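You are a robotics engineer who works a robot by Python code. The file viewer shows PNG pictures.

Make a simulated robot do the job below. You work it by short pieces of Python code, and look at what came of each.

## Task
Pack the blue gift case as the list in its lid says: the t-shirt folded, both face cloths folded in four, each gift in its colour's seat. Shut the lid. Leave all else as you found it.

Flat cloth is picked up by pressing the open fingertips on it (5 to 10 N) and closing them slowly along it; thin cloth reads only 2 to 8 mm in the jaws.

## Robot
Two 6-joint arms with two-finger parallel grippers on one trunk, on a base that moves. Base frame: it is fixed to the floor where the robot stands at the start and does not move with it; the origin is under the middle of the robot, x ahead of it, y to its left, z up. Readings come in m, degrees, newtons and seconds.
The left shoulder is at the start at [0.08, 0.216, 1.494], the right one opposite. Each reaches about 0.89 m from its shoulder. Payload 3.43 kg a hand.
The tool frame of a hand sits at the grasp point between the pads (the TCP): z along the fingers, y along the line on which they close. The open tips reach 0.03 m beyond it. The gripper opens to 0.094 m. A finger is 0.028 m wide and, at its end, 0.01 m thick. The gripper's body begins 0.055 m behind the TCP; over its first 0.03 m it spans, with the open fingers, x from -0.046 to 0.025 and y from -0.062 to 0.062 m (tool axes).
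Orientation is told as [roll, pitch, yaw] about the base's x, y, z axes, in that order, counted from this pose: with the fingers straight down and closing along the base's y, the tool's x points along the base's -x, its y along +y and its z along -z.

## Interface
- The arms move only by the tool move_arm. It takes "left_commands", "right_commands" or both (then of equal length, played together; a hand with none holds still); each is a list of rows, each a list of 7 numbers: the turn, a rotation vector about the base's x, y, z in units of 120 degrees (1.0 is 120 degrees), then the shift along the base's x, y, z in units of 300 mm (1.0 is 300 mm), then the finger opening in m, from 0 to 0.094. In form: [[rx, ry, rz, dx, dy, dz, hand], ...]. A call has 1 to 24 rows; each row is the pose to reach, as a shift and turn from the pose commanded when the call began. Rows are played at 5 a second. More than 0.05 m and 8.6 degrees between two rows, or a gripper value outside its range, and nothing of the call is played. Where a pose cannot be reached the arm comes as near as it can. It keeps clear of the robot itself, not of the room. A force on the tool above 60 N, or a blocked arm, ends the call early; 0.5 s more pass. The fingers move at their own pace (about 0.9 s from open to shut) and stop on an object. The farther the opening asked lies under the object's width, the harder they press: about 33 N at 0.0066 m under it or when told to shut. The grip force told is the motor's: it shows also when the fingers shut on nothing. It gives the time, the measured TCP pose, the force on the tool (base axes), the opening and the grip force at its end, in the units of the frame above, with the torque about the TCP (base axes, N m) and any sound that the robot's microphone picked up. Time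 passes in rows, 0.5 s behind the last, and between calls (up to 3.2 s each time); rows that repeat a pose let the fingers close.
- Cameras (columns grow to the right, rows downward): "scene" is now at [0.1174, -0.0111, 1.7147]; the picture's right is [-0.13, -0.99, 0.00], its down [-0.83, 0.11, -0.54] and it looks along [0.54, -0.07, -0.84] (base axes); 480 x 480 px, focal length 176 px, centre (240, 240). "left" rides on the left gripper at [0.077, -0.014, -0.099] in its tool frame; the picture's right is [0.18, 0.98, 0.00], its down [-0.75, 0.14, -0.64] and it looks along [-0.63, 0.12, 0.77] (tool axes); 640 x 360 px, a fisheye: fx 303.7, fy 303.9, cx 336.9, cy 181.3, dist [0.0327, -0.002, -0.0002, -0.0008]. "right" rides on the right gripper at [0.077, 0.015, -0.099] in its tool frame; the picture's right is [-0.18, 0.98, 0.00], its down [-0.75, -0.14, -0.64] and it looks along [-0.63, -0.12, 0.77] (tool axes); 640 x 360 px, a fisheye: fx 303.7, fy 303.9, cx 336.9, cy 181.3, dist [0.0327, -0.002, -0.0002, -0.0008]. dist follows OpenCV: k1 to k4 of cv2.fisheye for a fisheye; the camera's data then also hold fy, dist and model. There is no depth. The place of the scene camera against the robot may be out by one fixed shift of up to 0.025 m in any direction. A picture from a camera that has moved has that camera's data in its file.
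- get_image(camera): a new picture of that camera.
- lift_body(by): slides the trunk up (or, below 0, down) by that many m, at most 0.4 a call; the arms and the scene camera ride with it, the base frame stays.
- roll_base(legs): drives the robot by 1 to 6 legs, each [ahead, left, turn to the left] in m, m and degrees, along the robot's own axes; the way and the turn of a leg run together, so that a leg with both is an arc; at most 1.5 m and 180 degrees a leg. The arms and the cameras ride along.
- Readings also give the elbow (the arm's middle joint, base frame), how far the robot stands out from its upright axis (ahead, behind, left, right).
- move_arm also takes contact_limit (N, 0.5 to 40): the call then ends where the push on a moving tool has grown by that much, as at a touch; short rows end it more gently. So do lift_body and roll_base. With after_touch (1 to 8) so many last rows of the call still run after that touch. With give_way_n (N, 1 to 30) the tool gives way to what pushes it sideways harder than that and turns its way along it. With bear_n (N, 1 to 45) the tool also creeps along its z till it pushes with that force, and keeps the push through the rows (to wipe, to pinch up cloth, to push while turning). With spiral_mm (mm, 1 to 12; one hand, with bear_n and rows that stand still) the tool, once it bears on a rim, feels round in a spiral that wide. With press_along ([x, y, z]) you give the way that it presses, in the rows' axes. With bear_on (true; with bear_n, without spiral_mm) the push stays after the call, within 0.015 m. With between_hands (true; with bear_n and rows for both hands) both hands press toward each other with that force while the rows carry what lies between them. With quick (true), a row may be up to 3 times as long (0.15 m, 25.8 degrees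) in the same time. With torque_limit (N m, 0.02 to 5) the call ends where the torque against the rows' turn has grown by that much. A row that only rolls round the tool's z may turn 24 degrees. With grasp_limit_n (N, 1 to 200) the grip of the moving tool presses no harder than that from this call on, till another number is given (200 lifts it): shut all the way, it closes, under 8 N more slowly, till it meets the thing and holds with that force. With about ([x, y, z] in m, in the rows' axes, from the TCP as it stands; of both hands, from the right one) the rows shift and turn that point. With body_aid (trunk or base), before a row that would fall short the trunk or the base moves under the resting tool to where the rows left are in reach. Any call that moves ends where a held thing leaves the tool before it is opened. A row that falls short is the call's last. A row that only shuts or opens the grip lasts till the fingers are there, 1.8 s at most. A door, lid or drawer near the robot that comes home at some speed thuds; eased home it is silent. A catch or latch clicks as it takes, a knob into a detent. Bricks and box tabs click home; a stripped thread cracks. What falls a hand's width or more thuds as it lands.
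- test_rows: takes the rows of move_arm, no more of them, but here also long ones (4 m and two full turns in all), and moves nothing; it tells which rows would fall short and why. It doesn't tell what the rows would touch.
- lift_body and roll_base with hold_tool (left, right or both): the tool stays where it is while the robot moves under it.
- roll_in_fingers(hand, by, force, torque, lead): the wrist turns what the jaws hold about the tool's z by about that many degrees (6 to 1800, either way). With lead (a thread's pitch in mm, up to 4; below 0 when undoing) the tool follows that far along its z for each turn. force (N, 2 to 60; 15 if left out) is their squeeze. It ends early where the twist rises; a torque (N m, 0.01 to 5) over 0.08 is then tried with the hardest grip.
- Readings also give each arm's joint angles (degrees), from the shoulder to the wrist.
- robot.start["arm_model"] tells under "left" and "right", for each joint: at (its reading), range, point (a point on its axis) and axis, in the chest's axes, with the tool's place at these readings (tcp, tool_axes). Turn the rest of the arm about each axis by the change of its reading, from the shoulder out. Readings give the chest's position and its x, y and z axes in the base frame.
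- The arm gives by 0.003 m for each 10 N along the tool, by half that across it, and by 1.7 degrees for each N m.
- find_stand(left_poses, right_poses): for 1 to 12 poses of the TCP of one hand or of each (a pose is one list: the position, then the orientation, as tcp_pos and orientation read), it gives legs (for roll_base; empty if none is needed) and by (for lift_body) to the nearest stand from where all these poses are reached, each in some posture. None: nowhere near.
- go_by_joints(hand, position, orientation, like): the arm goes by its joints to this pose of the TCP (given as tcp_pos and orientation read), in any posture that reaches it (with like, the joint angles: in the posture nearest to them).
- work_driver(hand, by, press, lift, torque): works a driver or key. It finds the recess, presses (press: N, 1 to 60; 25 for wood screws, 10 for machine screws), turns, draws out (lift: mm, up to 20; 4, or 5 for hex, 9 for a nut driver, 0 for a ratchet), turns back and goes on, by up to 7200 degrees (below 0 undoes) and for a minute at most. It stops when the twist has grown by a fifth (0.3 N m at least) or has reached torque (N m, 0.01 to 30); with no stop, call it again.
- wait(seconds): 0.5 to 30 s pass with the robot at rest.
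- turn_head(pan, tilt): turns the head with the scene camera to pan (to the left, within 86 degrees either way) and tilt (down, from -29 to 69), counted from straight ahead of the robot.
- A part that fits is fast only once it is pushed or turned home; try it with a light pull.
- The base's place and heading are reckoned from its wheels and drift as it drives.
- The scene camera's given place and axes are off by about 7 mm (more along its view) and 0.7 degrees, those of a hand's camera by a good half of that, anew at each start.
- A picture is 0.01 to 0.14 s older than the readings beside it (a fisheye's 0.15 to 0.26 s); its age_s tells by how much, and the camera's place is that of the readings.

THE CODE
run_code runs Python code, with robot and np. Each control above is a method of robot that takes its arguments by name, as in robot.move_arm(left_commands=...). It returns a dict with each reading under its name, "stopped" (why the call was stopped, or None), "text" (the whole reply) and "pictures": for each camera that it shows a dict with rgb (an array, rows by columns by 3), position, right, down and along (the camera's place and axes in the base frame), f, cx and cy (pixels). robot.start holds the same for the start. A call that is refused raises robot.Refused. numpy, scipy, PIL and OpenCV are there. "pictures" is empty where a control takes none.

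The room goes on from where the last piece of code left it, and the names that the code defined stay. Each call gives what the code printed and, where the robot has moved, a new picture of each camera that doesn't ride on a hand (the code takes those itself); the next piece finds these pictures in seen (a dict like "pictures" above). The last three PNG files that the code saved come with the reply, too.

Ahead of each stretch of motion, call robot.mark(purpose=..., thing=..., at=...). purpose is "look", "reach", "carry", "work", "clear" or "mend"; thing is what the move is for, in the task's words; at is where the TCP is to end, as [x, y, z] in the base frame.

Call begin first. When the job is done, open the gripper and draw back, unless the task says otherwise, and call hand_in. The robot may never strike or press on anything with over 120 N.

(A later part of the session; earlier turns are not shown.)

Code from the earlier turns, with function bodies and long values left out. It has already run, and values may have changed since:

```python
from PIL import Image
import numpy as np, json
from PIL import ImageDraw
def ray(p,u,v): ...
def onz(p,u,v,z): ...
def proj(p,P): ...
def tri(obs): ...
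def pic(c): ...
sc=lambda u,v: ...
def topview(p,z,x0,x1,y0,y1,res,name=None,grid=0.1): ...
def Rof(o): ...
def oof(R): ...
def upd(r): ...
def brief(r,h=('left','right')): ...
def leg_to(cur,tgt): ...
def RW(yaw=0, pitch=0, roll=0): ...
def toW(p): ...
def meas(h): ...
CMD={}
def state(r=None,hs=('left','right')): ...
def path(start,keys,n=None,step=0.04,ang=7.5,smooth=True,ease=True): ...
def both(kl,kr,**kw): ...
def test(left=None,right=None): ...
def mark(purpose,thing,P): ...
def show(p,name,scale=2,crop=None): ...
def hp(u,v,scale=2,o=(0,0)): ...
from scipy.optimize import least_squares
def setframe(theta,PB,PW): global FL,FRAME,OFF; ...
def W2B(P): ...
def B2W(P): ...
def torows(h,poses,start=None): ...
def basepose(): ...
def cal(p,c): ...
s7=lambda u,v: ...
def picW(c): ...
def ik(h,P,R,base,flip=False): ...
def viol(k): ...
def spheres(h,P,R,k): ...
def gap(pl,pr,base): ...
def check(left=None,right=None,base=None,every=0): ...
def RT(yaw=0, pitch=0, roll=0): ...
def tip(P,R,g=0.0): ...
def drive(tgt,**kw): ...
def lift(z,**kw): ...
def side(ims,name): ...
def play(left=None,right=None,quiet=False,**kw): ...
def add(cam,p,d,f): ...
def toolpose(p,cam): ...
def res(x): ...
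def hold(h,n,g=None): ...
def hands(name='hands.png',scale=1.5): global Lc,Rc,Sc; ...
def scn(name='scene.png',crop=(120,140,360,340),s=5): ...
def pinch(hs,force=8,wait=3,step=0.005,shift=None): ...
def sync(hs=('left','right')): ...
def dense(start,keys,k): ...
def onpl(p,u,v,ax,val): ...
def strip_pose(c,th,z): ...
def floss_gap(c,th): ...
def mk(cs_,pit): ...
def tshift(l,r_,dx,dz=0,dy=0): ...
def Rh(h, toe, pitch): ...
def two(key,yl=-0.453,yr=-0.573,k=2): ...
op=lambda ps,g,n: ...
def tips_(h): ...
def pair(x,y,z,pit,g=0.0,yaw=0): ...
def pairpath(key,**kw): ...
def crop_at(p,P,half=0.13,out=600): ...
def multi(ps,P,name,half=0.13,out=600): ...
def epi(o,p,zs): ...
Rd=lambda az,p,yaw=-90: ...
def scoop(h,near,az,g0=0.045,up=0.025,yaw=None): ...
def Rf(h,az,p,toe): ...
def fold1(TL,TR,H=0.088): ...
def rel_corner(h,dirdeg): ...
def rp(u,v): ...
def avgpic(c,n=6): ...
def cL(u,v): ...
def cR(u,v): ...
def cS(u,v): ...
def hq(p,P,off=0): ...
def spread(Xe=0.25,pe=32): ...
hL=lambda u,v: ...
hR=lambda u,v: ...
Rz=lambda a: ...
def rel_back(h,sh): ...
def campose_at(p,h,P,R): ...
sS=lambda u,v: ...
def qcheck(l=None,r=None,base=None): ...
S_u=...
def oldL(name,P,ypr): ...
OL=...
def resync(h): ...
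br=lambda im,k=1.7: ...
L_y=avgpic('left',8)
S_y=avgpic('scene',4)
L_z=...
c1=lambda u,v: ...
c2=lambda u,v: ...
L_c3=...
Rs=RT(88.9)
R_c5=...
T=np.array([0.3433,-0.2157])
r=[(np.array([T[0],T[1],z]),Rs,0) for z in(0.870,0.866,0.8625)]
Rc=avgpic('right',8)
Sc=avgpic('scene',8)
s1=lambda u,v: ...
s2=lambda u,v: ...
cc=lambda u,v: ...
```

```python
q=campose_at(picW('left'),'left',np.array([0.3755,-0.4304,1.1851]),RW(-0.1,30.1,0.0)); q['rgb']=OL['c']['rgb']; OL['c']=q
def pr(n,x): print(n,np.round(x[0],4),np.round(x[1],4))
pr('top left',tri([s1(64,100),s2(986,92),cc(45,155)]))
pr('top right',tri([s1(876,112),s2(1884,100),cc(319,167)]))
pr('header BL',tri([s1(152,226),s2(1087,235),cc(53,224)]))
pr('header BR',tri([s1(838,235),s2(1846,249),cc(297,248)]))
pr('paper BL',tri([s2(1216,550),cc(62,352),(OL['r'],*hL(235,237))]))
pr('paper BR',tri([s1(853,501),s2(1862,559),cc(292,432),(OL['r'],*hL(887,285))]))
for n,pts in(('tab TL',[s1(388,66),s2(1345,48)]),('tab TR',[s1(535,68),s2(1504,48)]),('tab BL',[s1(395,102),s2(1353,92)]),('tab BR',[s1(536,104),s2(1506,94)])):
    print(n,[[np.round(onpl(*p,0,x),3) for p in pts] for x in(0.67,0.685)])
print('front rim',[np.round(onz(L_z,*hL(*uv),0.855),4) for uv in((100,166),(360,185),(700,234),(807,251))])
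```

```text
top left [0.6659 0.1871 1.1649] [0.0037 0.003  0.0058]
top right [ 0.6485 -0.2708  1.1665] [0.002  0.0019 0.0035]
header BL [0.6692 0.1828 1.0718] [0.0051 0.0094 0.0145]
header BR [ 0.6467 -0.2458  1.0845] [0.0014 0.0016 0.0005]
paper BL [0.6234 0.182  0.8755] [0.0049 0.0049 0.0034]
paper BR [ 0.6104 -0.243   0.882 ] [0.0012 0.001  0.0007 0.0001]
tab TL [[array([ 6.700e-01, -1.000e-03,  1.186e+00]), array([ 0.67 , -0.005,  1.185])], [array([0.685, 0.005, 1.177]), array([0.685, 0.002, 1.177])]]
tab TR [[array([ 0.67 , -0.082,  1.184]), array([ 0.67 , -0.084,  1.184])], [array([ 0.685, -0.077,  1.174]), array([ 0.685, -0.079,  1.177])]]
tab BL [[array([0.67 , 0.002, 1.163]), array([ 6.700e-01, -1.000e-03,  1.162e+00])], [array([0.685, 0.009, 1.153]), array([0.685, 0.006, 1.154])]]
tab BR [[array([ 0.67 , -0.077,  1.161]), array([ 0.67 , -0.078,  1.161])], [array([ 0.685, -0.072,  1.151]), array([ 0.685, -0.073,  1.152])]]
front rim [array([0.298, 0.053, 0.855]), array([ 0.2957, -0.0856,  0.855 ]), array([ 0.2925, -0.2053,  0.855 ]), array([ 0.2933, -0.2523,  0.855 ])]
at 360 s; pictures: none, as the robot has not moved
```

```python
H=np.array([0.6077,0.857]); rT=0.338; YT=-0.038
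def fork(th,p,g=0.02,d=0.014,off=0.0,r=None,Y=None):
    # tab end E sits d deep in the fork, 'off' from its mid-plane towards the far/upper finger
    a=np.radians(th); E=H+(r or rT)*np.array([-np.cos(a),np.sin(a)]); b=np.radians(p); f=np.array([np.sin(b),-np.cos(b)]); n=np.array([np.cos(b),np.sin(b)])
    T=E+d*f-off*n; return tip((T[0],(YT if Y is None else Y)+(0.45-T[0])*0.019,T[1]),Rz(-1.1)@RT(-90,p),g)
resync('left'); resync('right')
pre=fork(99.2,27,0.045,d=-0.035,off=0.005)
kl=[tip((0.44,0.01,1.01),RT(-90,20),0.06),tip((0.52,-0.02,1.14),RT(-90,32),0.05),tip((0.59,-0.036,1.22),RT(-91,31),0.045),pre]
l=path(CMD['left'],kl,step=0.036); print(len(l),check(l,None,every=3))
ths=np.linspace(99.2,0,21); arc=[fork(t,np.interp(t,[0,20,60,99.2],[60,55,40,27])) for t in ths]
print(check(arc,None,every=2)); print(test(l+arc[:24-len(l)],None)); print(test(l[::3]+[l[-1]]+arc[::2]+[fork(-2,60)],None))
```

```text
0 [0.4  0.02 0.97] [  14.   20.   91.   -2. -104.  103.] 0.53 | [ 0.34 -0.22  0.86] [-35.  29.  58.   0. -87. -54.] 0.632 gap 0.143 el z 1.09 1.12
3 [0.44 0.01 1.06] [  12.   23.  101.   -4. -103.  100.] 0.489 | [ 0.34 -0.22  0.86] [-35.  29.  58.   0. -87. -54.] 0.632 gap 0.135 el z 1.10 1.12
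6 [ 0.5  -0.02  1.16] [   8.   33.  101.   -4. -103.   96.] 0.49 | [ 0.34 -0.22  0.86] [-35.  29.  58.   0. -87. -54.] 0.632 gap 0.145 el z 1.14 1.12
9 [ 0.57 -0.04  1.25] [   5.   51.   85.   -3. -105.   95.] 0.552 | [ 0.34 -0.22  0.86] [-35.  29.  58.   0. -87. -54.] 0.632 gap 0.140 el z 1.22 1.12
11 [ 0.63 -0.04  1.25] [  4.  62.  62.  -2. -97.  94.] 0.621 | [ 0.34 -0.22  0.86] [-35.  29.  58.   0. -87. -54.] 0.632 gap 0.170 el z 1.28 1.12
worst violation L -6.6 R -17.4, gap 0.135
12 [np.float64(-6.597569910890641), np.float64(-17.35830147910944), np.float64(0.13489249618778854)]
0 [ 0.65 -0.04  1.2 ] [  4.  64.  50.  -2. -87.  95.] 0.649 | [ 0.34 -0.22  0.86] [-35.  29.  58.   0. -87. -54.] 0.632 gap 0.178 el z 1.29 1.12
2 [ 0.6  -0.04  1.21] [  5.  51.  77.  -3. -98.  95.] 0.58 | [ 0.34 -0.22  0.86] [-35.  29.  58.   0. -87. -54.] 0.632 gap 0.138 el z 1.22 1.12
4 [ 0.54 -0.04  1.2 ] [   6.   41.   96.   -4. -103.   95.] 0.512 | [ 0.34 -0.22  0.86] [-35.  29.  58.   0. -87. -54.] 0.632 gap 0.132 el z 1.17 1.12
6 [ 0.48 -0.04  1.19] [   6.   30.  111.   -5. -104.   95.] 0.449 | [ 0.34 -0.22  0.86] [-35.  29.  58.   0. -87. -54.] 0.632 gap 0.144 el z 1.13 1.12
8 [ 0.43 -0.04  1.16] [   8.   19.  122.   -6. -102.   96.] 0.395 | [ 0.34 -0.22  0.86] [-35.  29.  58.   0. -87. -54.] 0.632 gap 0.128 el z 1.09 1.12
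10 [ 0.38 -0.04  1.13] [  9.   7. 130.  -7. -94.  97.] 0.356 | [ 0.34 -0.22  0.86] [-35.  29.  58.   0. -87. -54.] 0.632 gap 0.113 el z 1.07 1.12
12 [ 0.34 -0.04  1.08] [ 11.  -6. 134.  -9. -81. 100.] 0.338 | [ 0.34 -0.22  0.86] [-35.  29.  58.   0. -87. -54.] 0.632 gap 0.112 el z 1.06 1.12
14 [ 0.3  -0.04  1.03] [ 13. -17. 132. -12. -65. 104.] 0.347 | [ 0.34 -0.22  0.86] [-35.  29.  58.   0. -87. -54.] 0.632 gap 0.109 el z 1.06 1.12
16 [ 0.28 -0.03  0.98] [ 16. -25. 125. -18. -48. 112.] 0.379 | [ 0.34 -0.22  0.86] [-35.  29.  58.   0. -87. -54.] 0.632 gap 0.120 el z 1.08 1.12
18 [ 0.26 -0.03  0.92] [ 18. -28. 116. -28. -35. 124.] 0.427 | [ 0.34 -0.22  0.86] [-35.  29.  58.   0. -87. -54.] 0.632 gap 0.125 el z 1.08 1.12
20 [ 0.26 -0.03  0.86] [ 19. -26. 103. -45. -24. 143.] 0.484 | [ 0.34 -0.22  0.86] [-35.  29.  58.   0. -87. -54.] 0.632 gap 0.121 el z 1.08 1.12
worst violation L -8.6 R -17.4, gap 0.109
[np.float64(-8.620474908695257), np.float64(-17.35830147910944), np.float64(0.10895458471936979)]
every row is in reach
every row is in reach
at 360 s; pictures: scene
```

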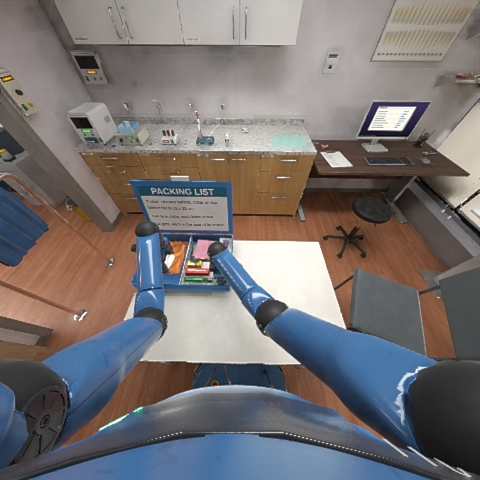

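```python
s=tips_('right')+[0,0,-0.0005]; R0=CMD['right'][1]
r=[tip(s+[0.0005,0,0],R0,0.041),tip(s+[0.001,0,0],R0,0.041),tip(s+[0.001,0,0.01],R0,0.041),tip(s+[0.001,0,0.025],R0,0.042),tip(s+[0.001,-0.008,0.044],R0,0.055)]
mark('clear','teal gift (floss)',r[-1][0]); play(None,r); R_c7=avgpic('right',6)
br(Image.fromarray(R_c7['rgb']).rotate(180).crop((190,100,640,360)).resize((1800,1040),Image.BICUBIC),1.3).save('all_in.png')
kr=[tip((0.335,-0.31,0.905),RT(90,2,8),0.07),tip((0.31,-0.42,0.905),RT(90,4,25),0.08),tip((0.30,-0.50,0.885),RT(90,5,42),0.085)]
l,r=both(kl,kr,step=0.036); print(len(l),check(l,r)); t=test(l,r); print(t)
```

```text
t 361.6 stopped: None []
  right [ 0.3448 -0.224   0.9058] yaw 89.0 pitch -0.2 roll 0.3 F [ 0.9 -0.3 -1.7] w 0.0552 ff 0.1 q [-34.4, 27.7, 0.0, 67.9, 0.0, -96.0, -54.7]
worst violation L -6.5 R -9.5, gap 0.161
12 [np.float64(-6.540444662792709), np.float64(-9.498530579041883), np.float64(0.16140699269281494)]
every row is in reach
at 362 s; pictures: scene, all_in.png
```

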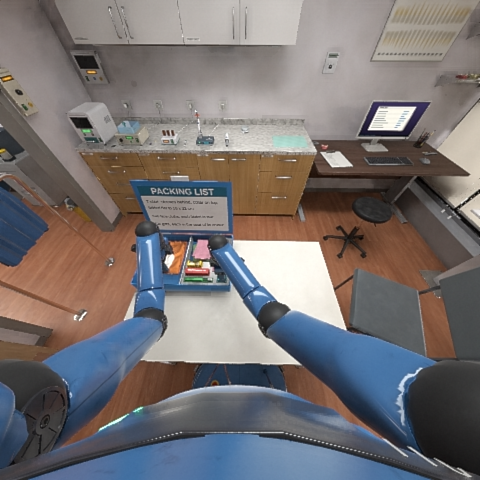

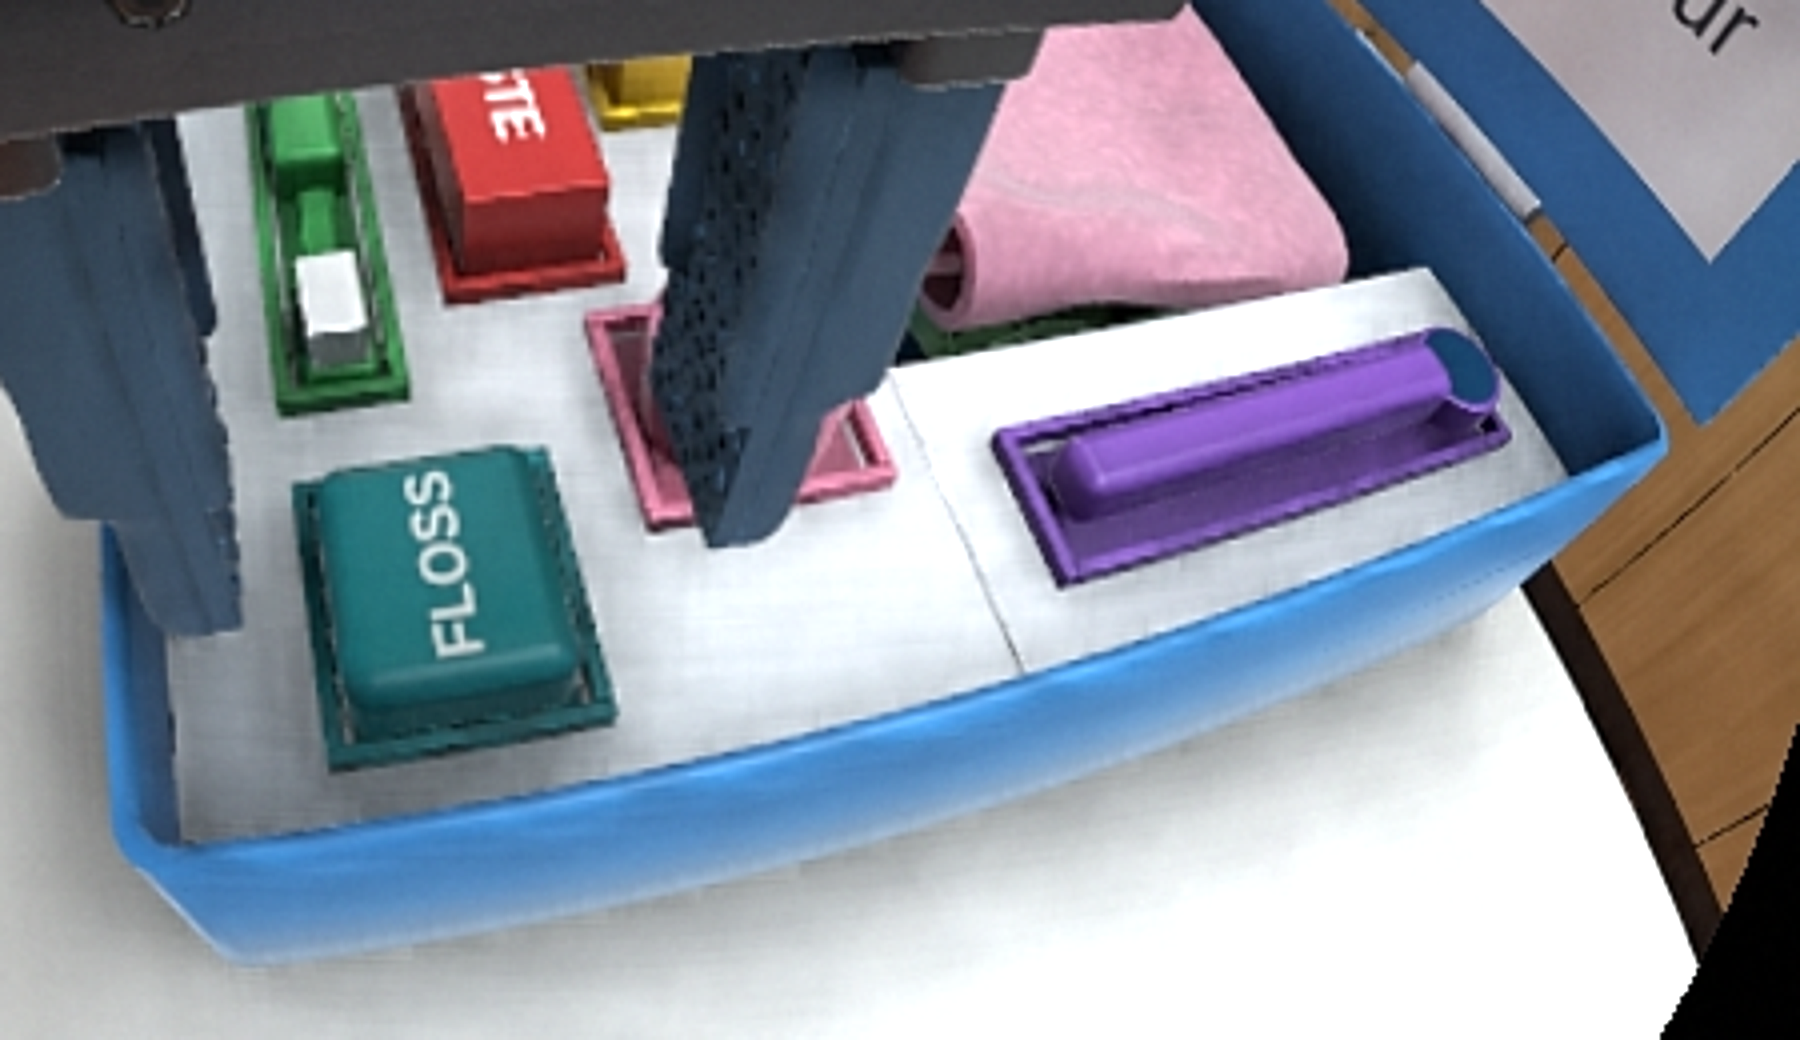

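```python
mark('reach','lid of the gift case',fork(99.2,27)[0]); play(l,r); hands('hands_d1.png'); Lc=avgpic('left',8); L_d1=Lc; Sc=avgpic('scene',6); S_d1=Sc
br(Image.fromarray(Lc['rgb']).rotate(180).crop((170,170,430,360)).resize((1300,950),Image.BICUBIC),1.3).save('tab_d1.png')
```

```text
t 364.7 stopped: None []
  left [ 0.6273 -0.0408  1.2464] yaw -91.0 pitch -0.0 roll 27.3 F [-2.  -1.2 -0.4] w 0.0442 ff 0.0 q [4.3, 61.6, 0.0, 62.6, 2.4, -97.0, -94.4]
  right [ 0.2967 -0.5199  0.9068] yaw 90.0 pitch 41.7 roll -5.0 F [ 0.1 -0.9 -0.3] w 0.085 ff 0.0 q [20.8, 5.2, 0.0, 90.8, 42.0, -103.4, -101.5]
at 365 s; pictures: scene, hands_d1.png, tab_d1.png
```

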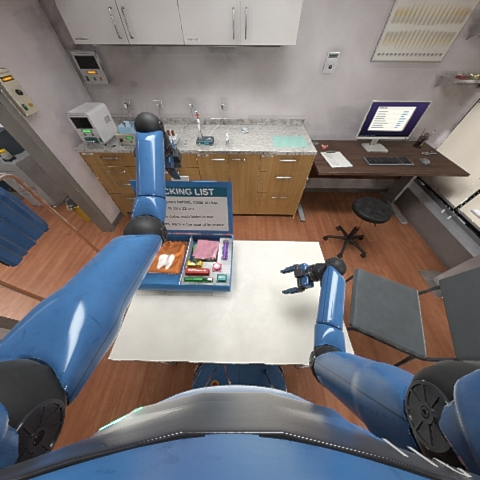

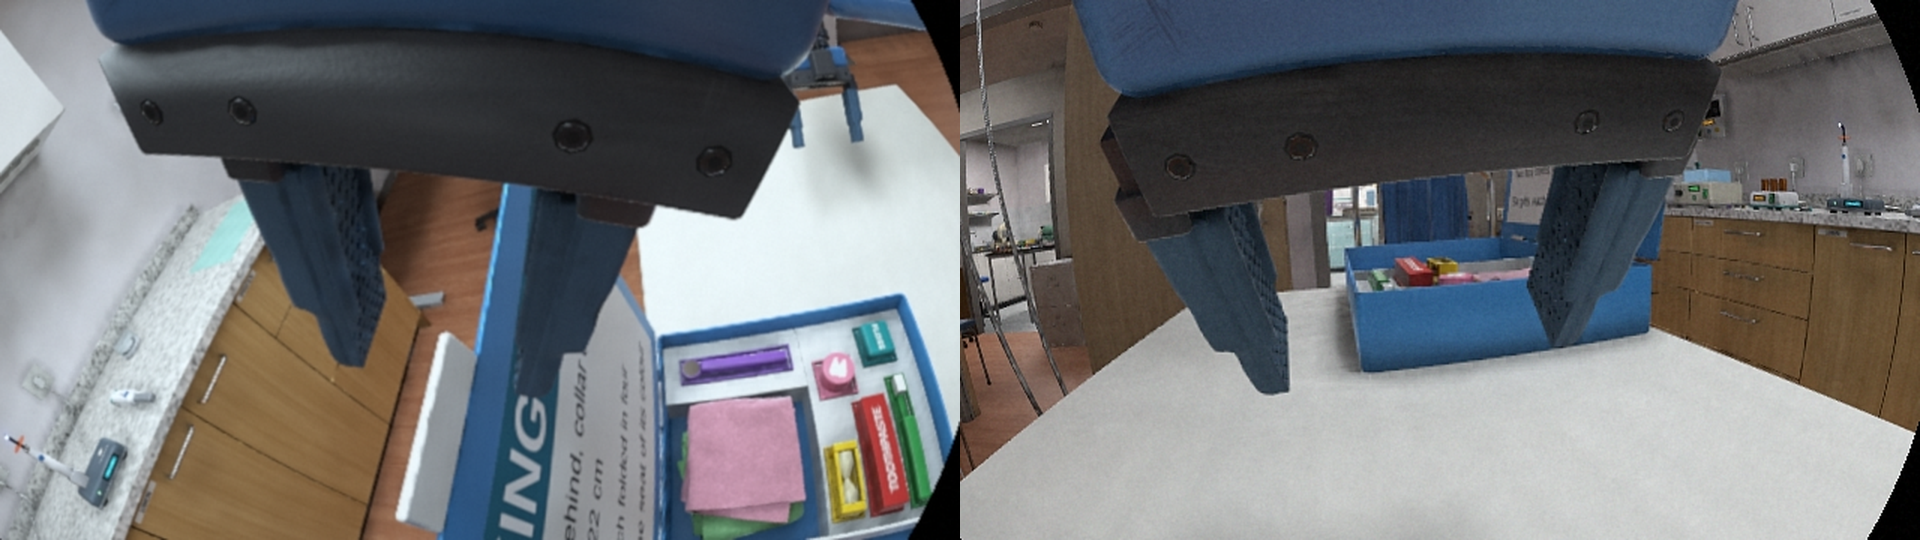

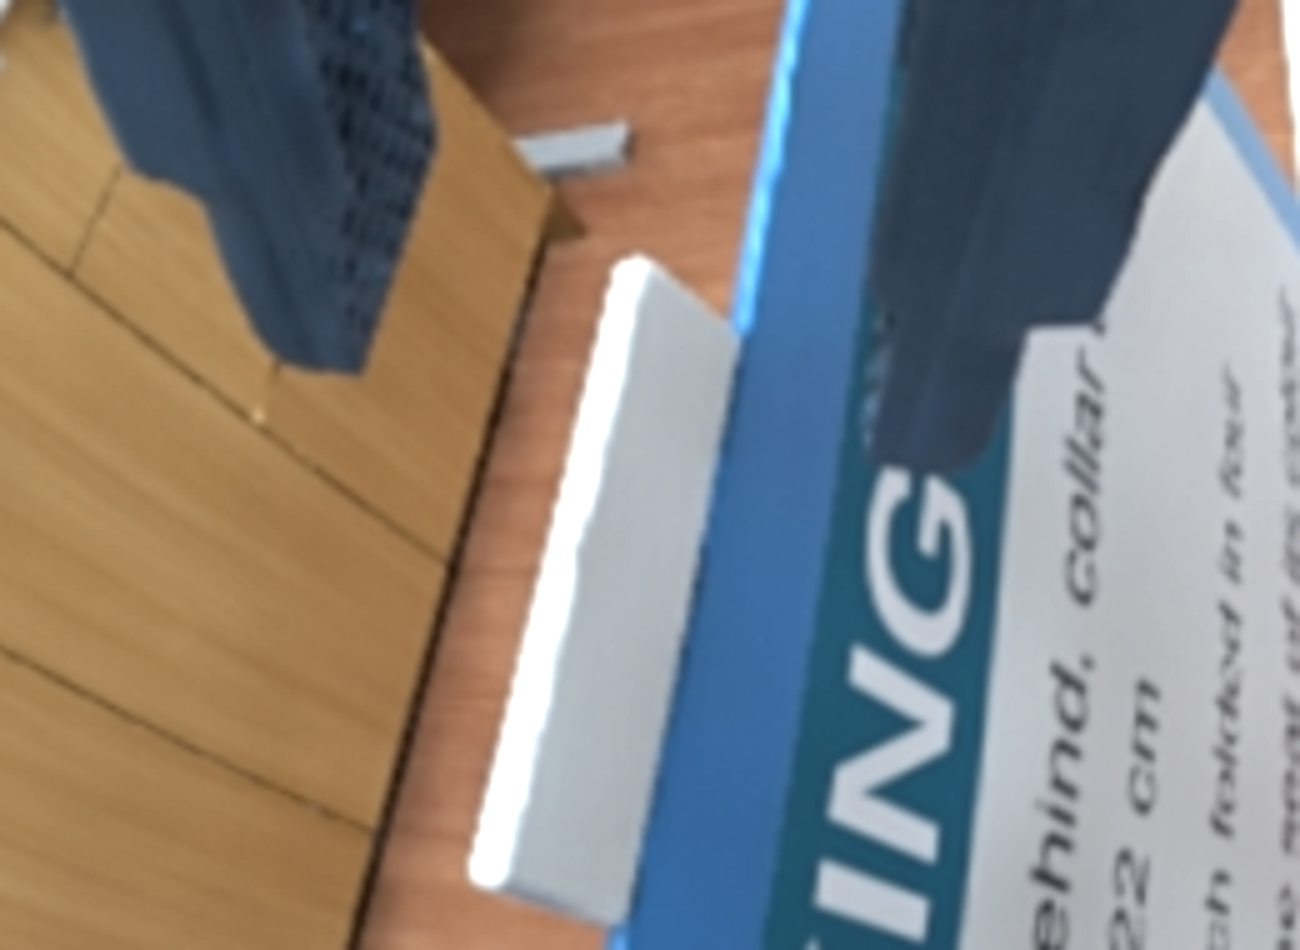

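```python
d1=lambda u,v:(L_d1,*rp(170+(u+0.5)/5-0.5,170+(v+0.5)/5-0.5))
S_c6=s1(0,0)[0]
def s1(u,v): return (S_y,122+(u+0.5)/8-0.5,168+(v+0.5)/8-0.5)
for n,pts in(('tab TL',[s1(388,68),s2(1345,48),d1(492,880)]),('tab TR',[s1(535,70),s2(1504,48),d1(636,260)]),('tab BL',[s1(395,103),s2(1353,92),d1(628,925)]),('tab BR',[s1(536,105),s2(1506,94),d1(742,338)])):
    x=tri(pts); v=x[0][[0,2]]-H; print(n,np.round(x[0],4),np.round(x[1],4),'r %.4f th %.1f'%(np.linalg.norm(v),np.degrees(np.arctan2(v[1],-v[0]))))
print('thick',[np.round(onz(*d1(u,v),1.188),4) for u,v in((528,600),(572,600))])
print('hinge',onpl(L_d1,*hL(660,337),1,-0.262), 'rim',onz(L_d1,*hL(903,295),0.855),onz(L_d1,*hL(663,334),0.855))
print('right cam', [np.round(onpl(picW('right'),*hR(*uv),1,-0.259),4) for uv in((1352,291),(1648,265),(1362,372))])
br(topview(L_d1,0.83,0.28,0.62,-0.28,0.0,0.0003,None,0.05),1.2).save('packed.png')
```

```text
tab TL [0.6763 0.0023 1.179 ] [0.0015 0.0043 0.0056] r 0.3292 th 102.0
tab TR [ 0.675  -0.0799  1.1782] [0.0012 0.0034 0.0046] r 0.3282 th 101.8
tab BL [0.6685 0.0027 1.1612] [0.0021 0.0038 0.0057] r 0.3102 th 101.3
tab BR [ 0.6671 -0.0773  1.16  ] [0.0021 0.0025 0.0046] r 0.3088 th 101.1
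thick [array([ 0.6682, -0.0235,  1.188 ]), array([ 0.6625, -0.0236,  1.188 ])]
hinge [ 0.59685139 -0.262       0.85362019] rim [ 0.29587368 -0.25402852  0.855     ] [ 0.59287621 -0.26455738  0.855     ]
right cam [array([ 0.2912, -0.259 ,  0.856 ]), array([ 0.5981, -0.259 ,  0.8526]), array([ 0.2937, -0.259 ,  0.7821])]
at 365 s; pictures: packed.png
```

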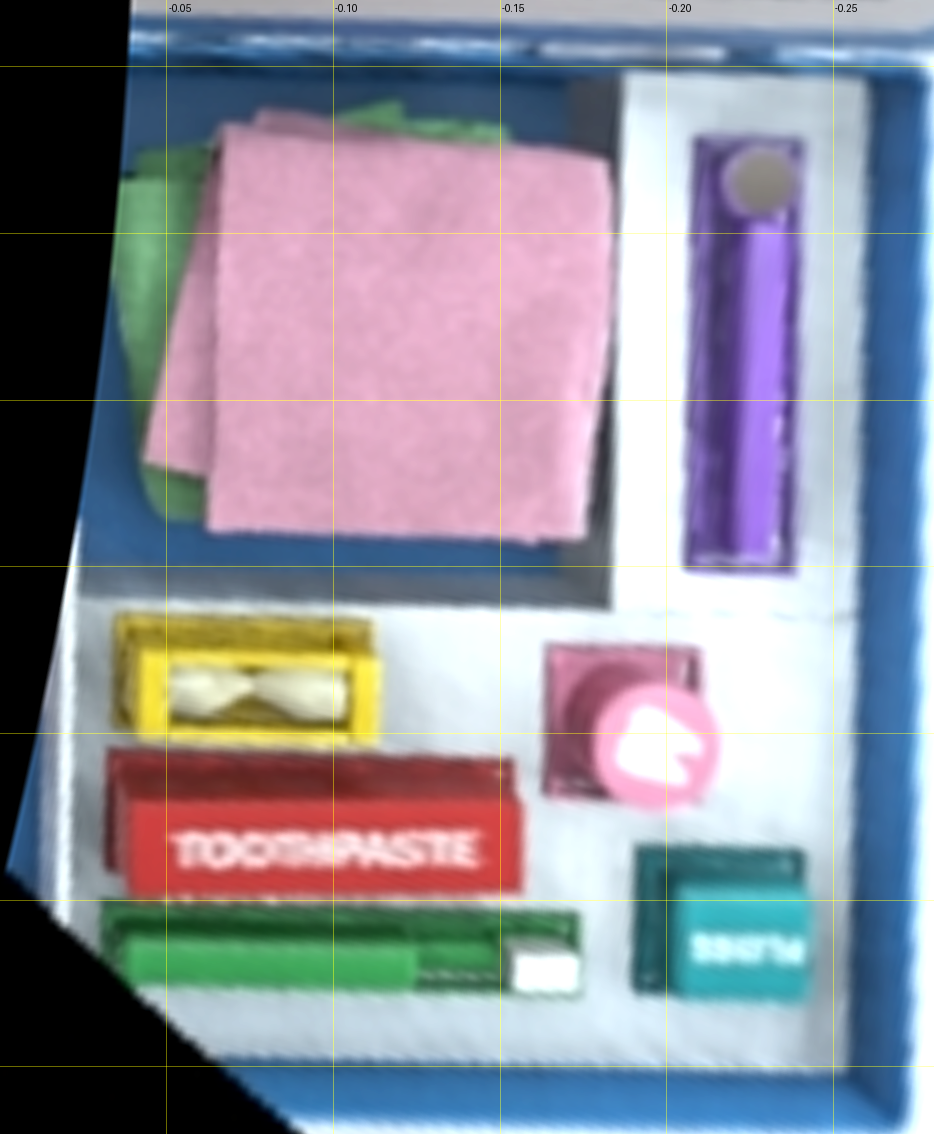

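```python
rT=0.331; YT=-0.0345; resync('left')
l=[fork(101.5,27,0.042,d=-0.035,off=0.008),fork(101.5,27,0.038,d=-0.018,off=0.006),fork(101.5,27,0.032,d=-0.003,off=0.006),fork(101.5,27,0.028,d=0.008,off=0.006),fork(101.5,27,0.027,d=0.012,off=0.006)]
print(np.round([q[0]-CMD['left'][0] for q in l],4),check(l,None))
mark('reach','lid of the gift case',l[-1][0]); play(l,contact_limit=8); Lc=avgpic('left',6); L_d2=Lc
br(Image.fromarray(Lc['rgb']).rotate(180).crop((170,130,430,360)).resize((1300,1150),Image.BICUBIC),1.3).save('tab_d2.png')
```

```text
worst violation L -7.8 R -9.5, gap 0.339
[[ 0.0098  0.0027 -0.0108]
 [ 0.0193  0.0025 -0.025 ]
 [ 0.0261  0.0024 -0.0384]
 [ 0.0311  0.0023 -0.0482]
 [ 0.0329  0.0023 -0.0517]] [np.float64(-7.804126490245045), np.float64(-9.527310523316089), np.float64(0.33921624965640357)]
t 367.9 stopped: None []
  left [ 0.6598 -0.0394  1.1948] yaw -91.1 pitch 0.1 roll 26.9 F [-2.6  0.3 -1.9] w 0.0286 ff 0.7 q [4.3, 64.8, 0.0, 46.1, 2.5, -84.0, -95.0]
at 368 s; pictures: scene, tab_d2.png
```

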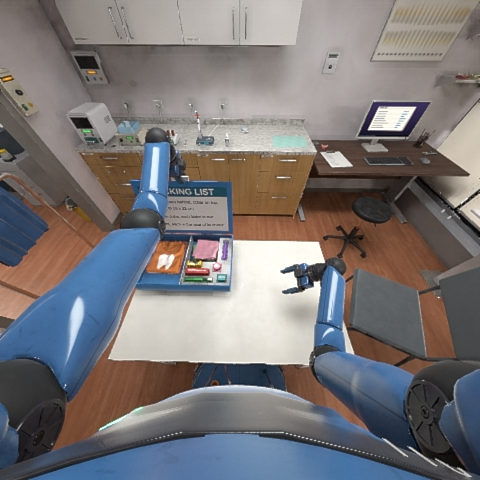

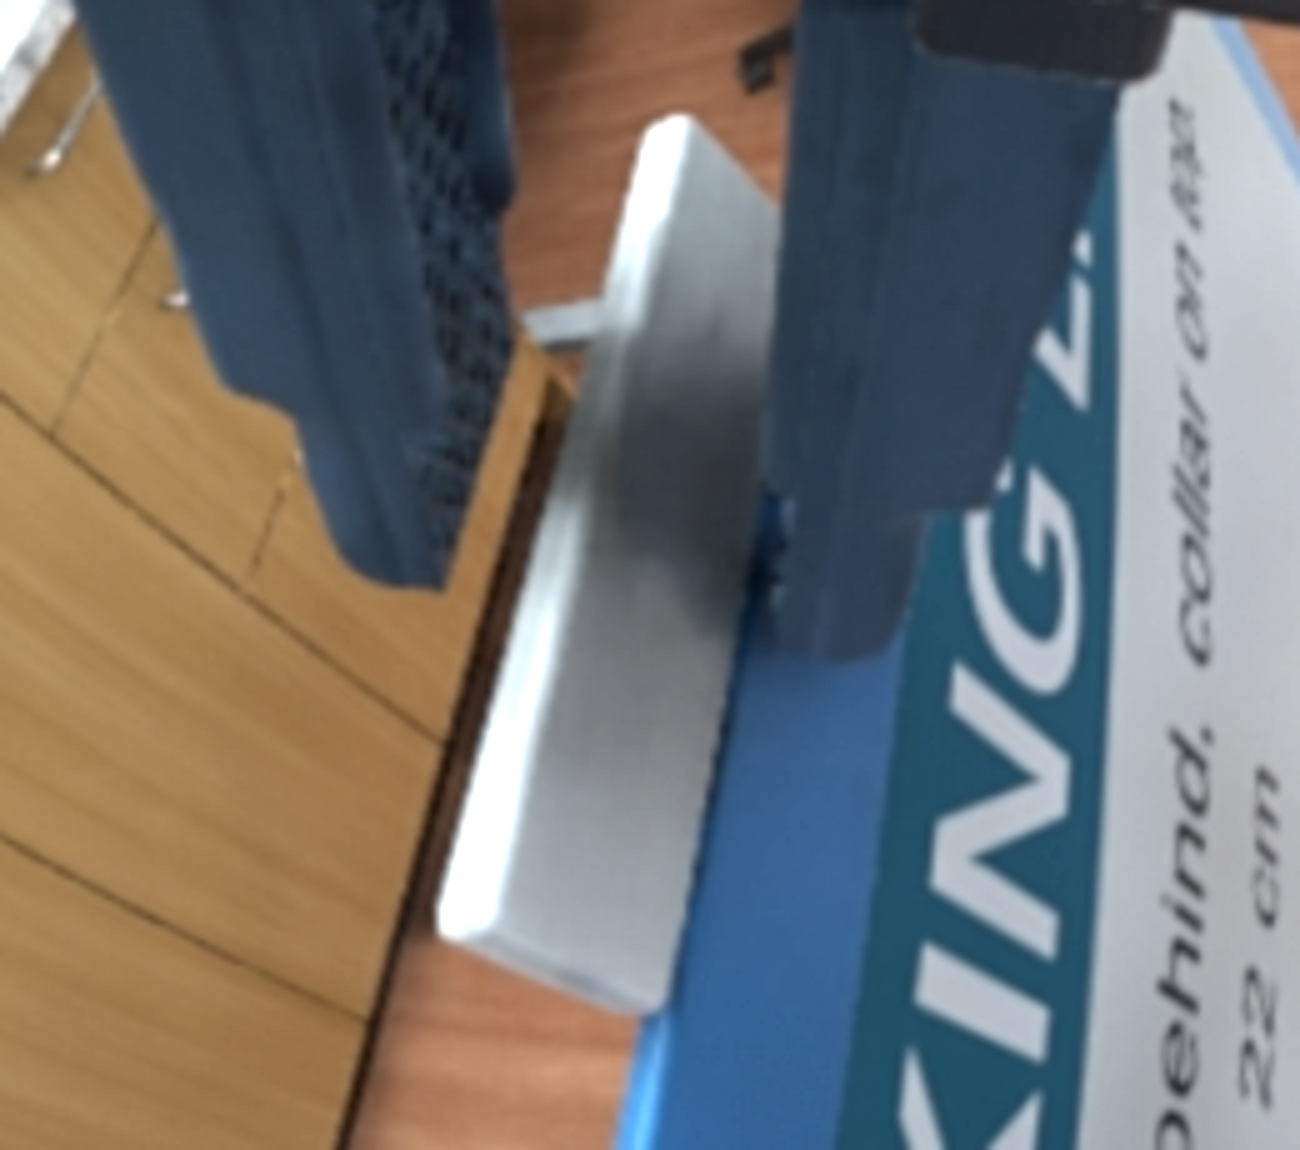

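```python
d2=lambda u,v:(L_d2,*rp(170+(u+0.5)/5-0.5,130+(v+0.5)/5-0.5))
for n,pts in(('tab TL',[d1(490,880),d2(466,928)]),('tab TR',[d1(634,260),d2(668,120)]),('tab BL',[d1(622,925),d2(650,1014)]),('G tip',[d1(905,545),d2(1022,612)])):
    x=tri(pts); v=x[0][[0,2]]-H; print(n,np.round(x[0],4),np.round(x[1],4),'r %.4f th %.1f'%(np.linalg.norm(v),np.degrees(np.arctan2(v[1],-v[0]))))
P,R=meas('left')[:2]
for pts in([d1(490,880),d2(466,928)],[d1(634,260),d2(668,120)]): print('tool frame',np.round(R.T@(tri(pts)[0]-P),4))
```

```text
tab TL [0.6631 0.0086 1.1918] [0.0005 0.0005] r 0.3394 th 99.4
tab TR [ 0.6678 -0.0717  1.1836] [0.0007 0.0007] r 0.3321 th 100.4
tab BL [0.6635 0.0074 1.1649] [0.001 0.001] r 0.3129 th 100.3
G tip [ 0.6648 -0.0735  1.0813] [0.0026 0.0026] r 0.2315 th 104.3
tool frame [0.048  0.0008 0.0037]
tool frame [-0.0322  0.0026  0.0139]
at 368 s; pictures: none, as the robot has not moved
```

```python
def resf(x):
    X,Z,y1,y2=x; out=[]
    for (p,u,v),y in((d1(490,880),y1),(d2(466,928),y1),(d1(634,260),y2),(d2(668,120),y2)):
        out+=list(proj(p,np.array([X+(y+0.035)*0.019,y,Z]))-[u,v])
    return out
s=least_squares(resf,[0.67,1.185,0.005,-0.075]); print(s.x,np.round(s.fun,1),s.x[2]-s.x[3])
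v=s.x[:2]-H; print('r %.4f th %.1f'%(np.linalg.norm(v),np.degrees(np.arctan2(v[1],-v[0]))),np.round(R.T@(np.array([s.x[0],P[1],s.x[1]])-P),4))
```

```text
[ 0.66781517  1.18462005  0.00687452 -0.07059629] [ 1.6  1.1 -0.7 -0.7  1.2 -0.2 -1.4  0.1] 0.07747080690706151
r 0.3331 th 100.4 [0.0002 0.0025 0.0127]
at 368 s; pictures: none, as the robot has not moved
```

```python
rT=0.333
def arcrow(t,g=0.021,d=None):
    return fork(t,np.interp(t,[0,20,60,100.3],[60,55,40,27]),g,d=np.interp(t,[0,30,80,100.3],[0.012,0.014,0.014,0.016]) if d is None else d,off=np.interp(t,[0,45,60,90,100.3],[-0.007,-0.007,-0.005,0.0,0.0025]))
resync('left')
l=[arcrow(t) for t in(99,96.5,93.5,90.5,87.5)]
print(np.round([q[0]-CMD['left'][0] for q in l],4))
mark('work','lid of the gift case',arcrow(0)[0]); play(l,contact_limit=14); Lc=avgpic('left',4); L_d3=Lc
br(Image.fromarray(Lc['rgb']).rotate(180).crop((170,130,430,360)).resize((1040,920),Image.BICUBIC),1.3).save('tab_d3.png')
```

```text
[[-0.0085  0.001   0.0026]
 [-0.0226  0.0013  0.005 ]
 [-0.0397  0.0016  0.007 ]
 [-0.0568  0.002   0.0081]
 [-0.0742  0.0023  0.0082]]
t 371.3 stopped: None []
  left [ 0.5863 -0.0374  1.2029] yaw -91.1 pitch -0.1 roll 30.9 F [-0.8  0.4  1.7] w 0.0224 ff 0.3 q [5.2, 48.7, 0.0, 80.1, 3.2, -98.0, -94.9]
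at 371 s; pictures: scene, tab_d3.png
```

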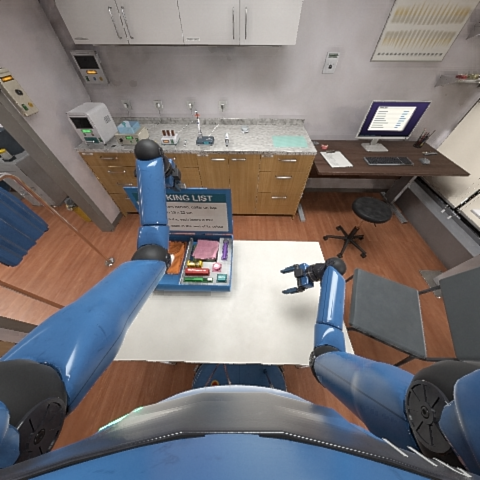

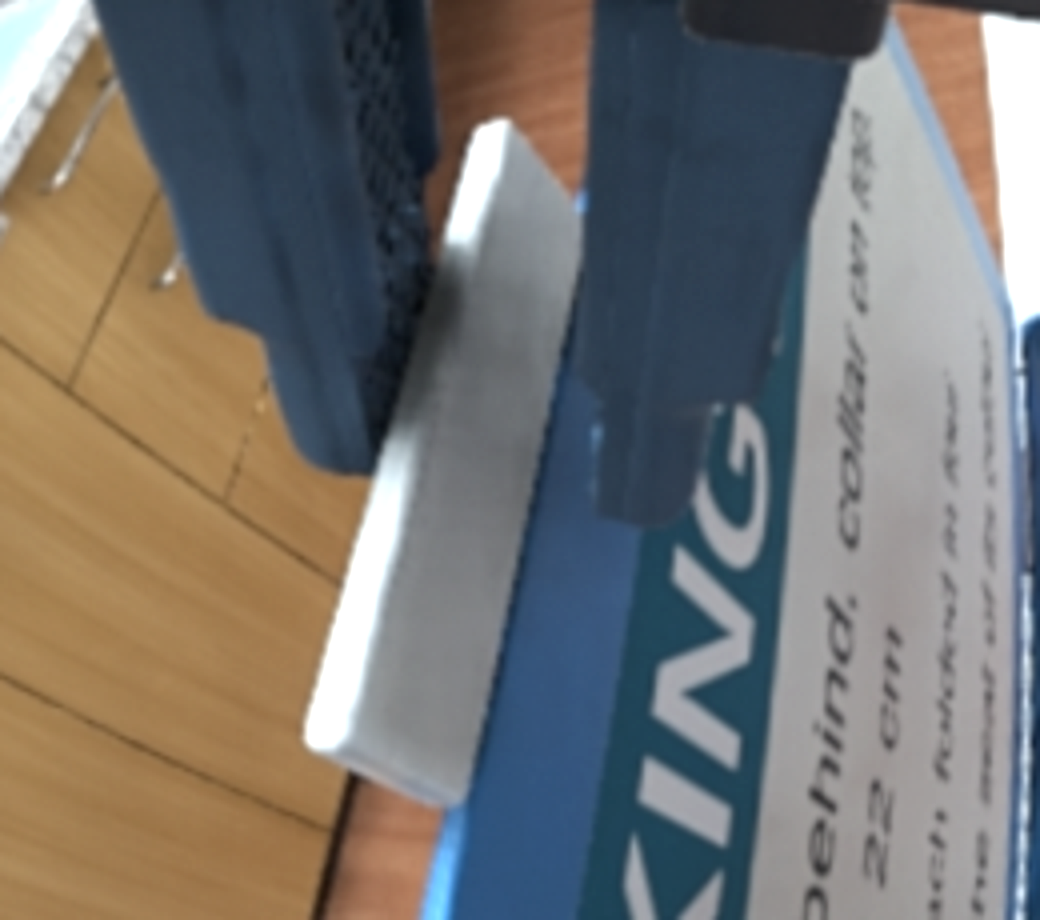

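```python
def tabtool(p,uvL,uvR,w=0.0785):
    P,R=meas('left')[:2]
    f=lambda x:np.r_[proj(p,P+R@np.array([x[0]+w,x[1],x[2]]))-uvL,proj(p,P+R@np.array(x))-uvR]
    s=least_squares(f,[-0.035,0,0.015]); E=P+R@np.array([0,s.x[1],s.x[2]]); v=E[[0,2]]-H
    print('off %.4f depth %.4f r %.4f th %.1f'%(s.x[1],0.03-s.x[2],np.linalg.norm(v),np.degrees(np.arctan2(v[1],-v[0]))),np.round(s.fun,1)); return s.x
k4=lambda u,v:np.array(rp(170+(u+0.5)/4-0.5,130+(v+0.5)/4-0.5))
tabtool(L_d3,k4(326,742),k4(495,124))
ths=[85,81.5,77,72,66.5,61,55.5,50,44.5,39,33.5,28.5,24,20,17,15]
l=[arcrow(t,0.02) for t in ths]; print(check(l,None),test(l,None))
```

```text
off 0.0085 depth 0.0088 r 0.3321 th 89.4 [ 0.1  0.  -0.1 -0. ]
worst violation L -9.6 R -9.5, gap 0.312
[np.float64(-9.60447983769248), np.float64(-9.527148268933132), np.float64(0.31156105369697634)] every row is in reach
at 371 s; pictures: scene
```

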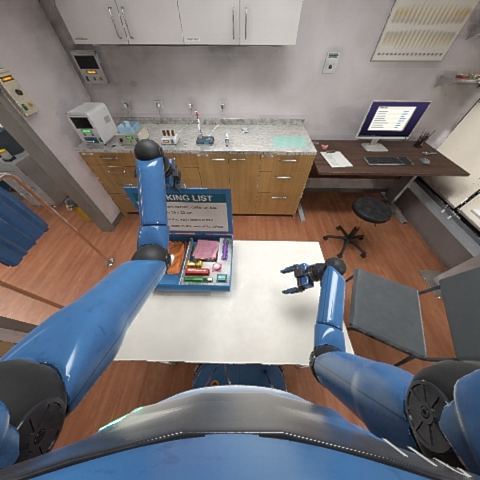

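```python
l=[arcrow(t,0.02,d=float(np.interp(t,[0,30,87],[0.013,0.0155,0.016]))) for t in ths]
mark('work','lid of the gift case',arcrow(0)[0]); play(l); hands('hands_d4.png'); Lc=avgpic('left',4); L_d4=Lc
br(Image.fromarray(Lc['rgb']).rotate(180).crop((170,130,430,360)).resize((1040,920),Image.BICUBIC),1.3).save('tab_d4.png')
```

```text
t 374.9 stopped: None []
  left [ 0.2773 -0.0309  0.9572] yaw -91.0 pitch -0.1 roll 56.3 F [-1.   0.8 -1.2] w 0.0196 ff 0.8 q [16.9, -25.1, 0.0, 120.8, 21.9, -42.9, -116.7]
at 375 s; pictures: scene, hands_d4.png, tab_d4.png
```

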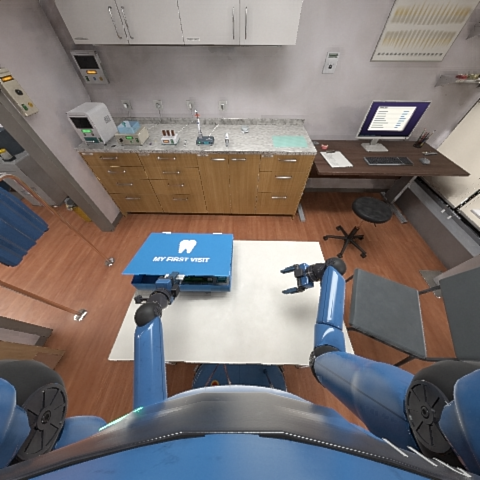

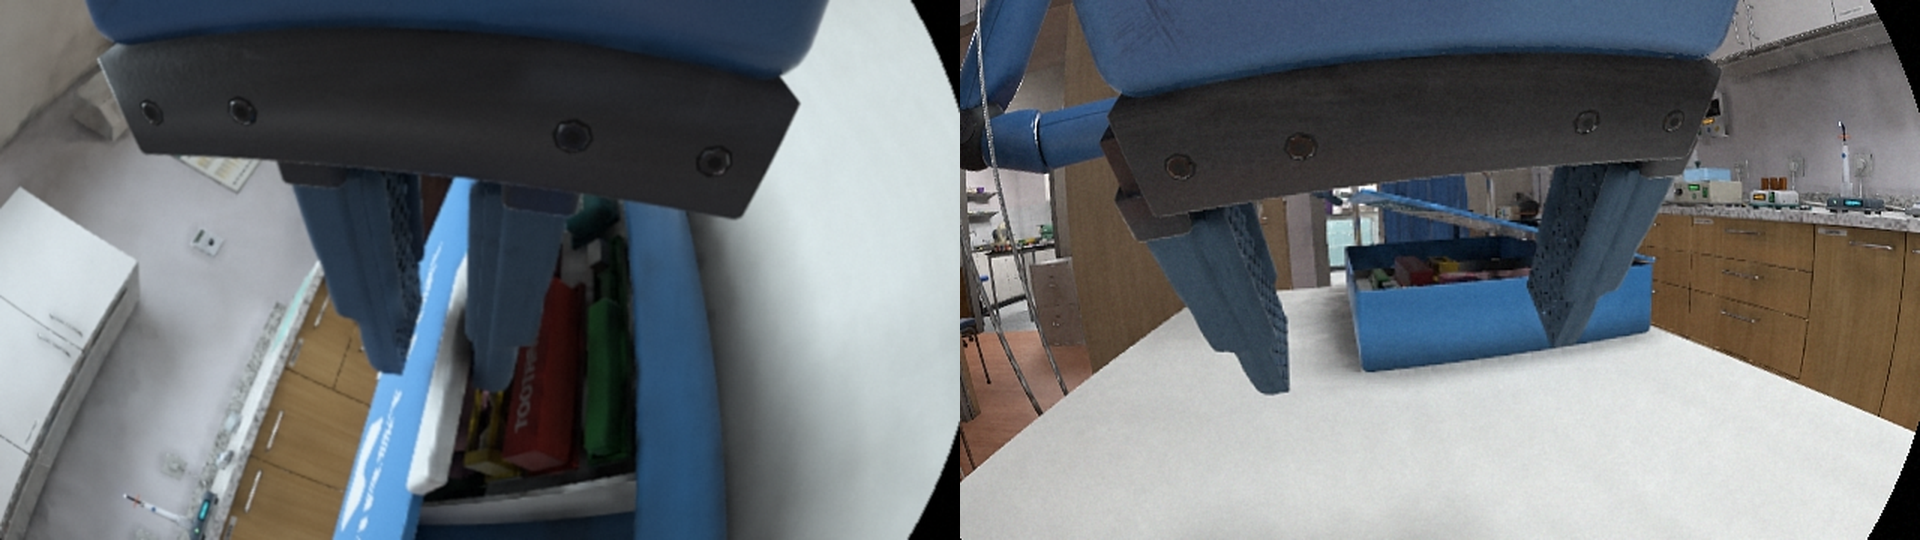

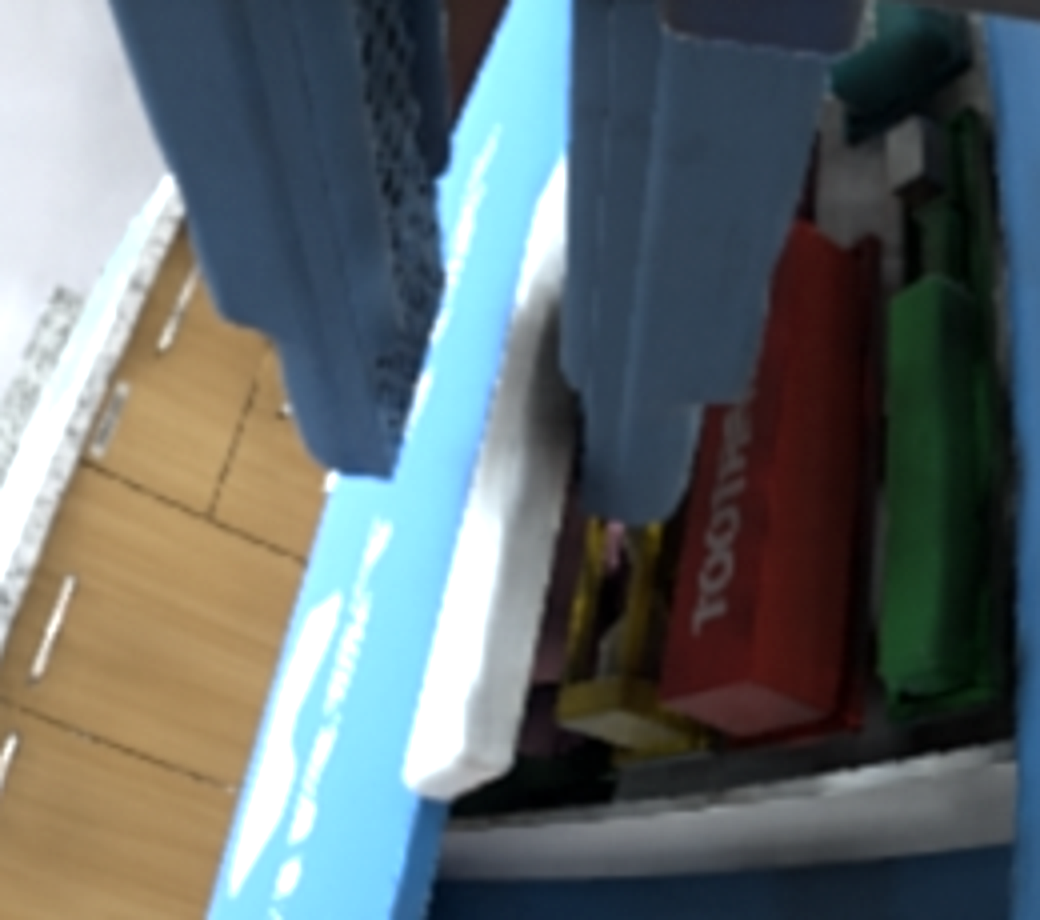

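```python
P,R=meas('left')[:2]
uv=k4(436,778)
for Y in(0.010,0.014,0.018):
    E=onpl(L_d4,*uv,1,Y); t=R.T@(E-P); v=E[[0,2]]-H-[0.001,0]; print(np.round(E,4),'off %.4f depth %.4f r %.4f th %.1f'%(t[1],0.03-t[2],np.linalg.norm(v),np.degrees(np.arctan2(v[1],-v[0]))))
print('rim front',[np.round(onz(L_d4,*hL(*uv),0.855),4) for uv in((636,480),(635,350),(625,220))])
print(tips_('left'))
for t in(0,-1.2):
    q=arcrow(t,0.02,d=0.009); T=q[0]+0.03*q[1][:,2]; print(t,np.round(T,4),'lower tip',np.round(T-0.01*q[1][:,1],4),'upper tip',np.round(T+0.01*q[1][:,1],4))
```

```text
[0.3163 0.01   0.9323] off 0.0005 depth -0.0157 r 0.3019 th 14.4
[0.2999 0.014  0.9407] off -0.0016 depth 0.0026 r 0.3199 th 15.2
[0.2836 0.018  0.9492] off -0.0037 depth 0.0210 r 0.3380 th 15.8
rim front [array([ 0.2964, -0.0082,  0.855 ]), array([ 0.2951, -0.0646,  0.855 ]), array([ 0.2936, -0.1447,  0.855 ])]
[ 0.30178413 -0.0316839   0.94109015]
0 [ 0.286  -0.0314  0.8586] lower tip [ 0.281  -0.0313  0.8499] upper tip [ 0.291  -0.0315  0.8672]
-1.2 [ 0.2861 -0.0314  0.8516] lower tip [ 0.2811 -0.0313  0.8429] upper tip [ 0.2911 -0.0315  0.8602]
at 375 s; pictures: none, as the robot has not moved
```

```python
im=br(Image.fromarray(L_d4['rgb']).rotate(180).crop((260,190,350,335)).resize((720,1160),Image.BICUBIC),1.3); d=ImageDraw.Draw(im)
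for dep,c in((0,(255,0,0)),(0.01,(0,255,0)),(0.015,(255,255,0)),(0.02,(255,0,255))):
    pts=[tuple((np.array([639,359])-proj(L_d4,P+R@np.array([x,-0.0103,0.03-dep]))-[260,190]+0.5)*8) for x in(0.014,0.025,0.035,0.0445)]
    for u,v in pts: d.ellipse([u-3,v-3,u+3,v+3],fill=c)
im.save('tab_depth.png')
f=lambda x:proj(L_d4,P+R@np.array([x[0],-0.0103,x[1]]))-k4(508,772)
s=least_squares(f,[0.04,0.015]); print(s.x,s.fun)
```

```text
[ 0.05095298 -0.00765939] [0.00000000e+00 2.84217094e-14]
at 375 s; pictures: tab_depth.png
```

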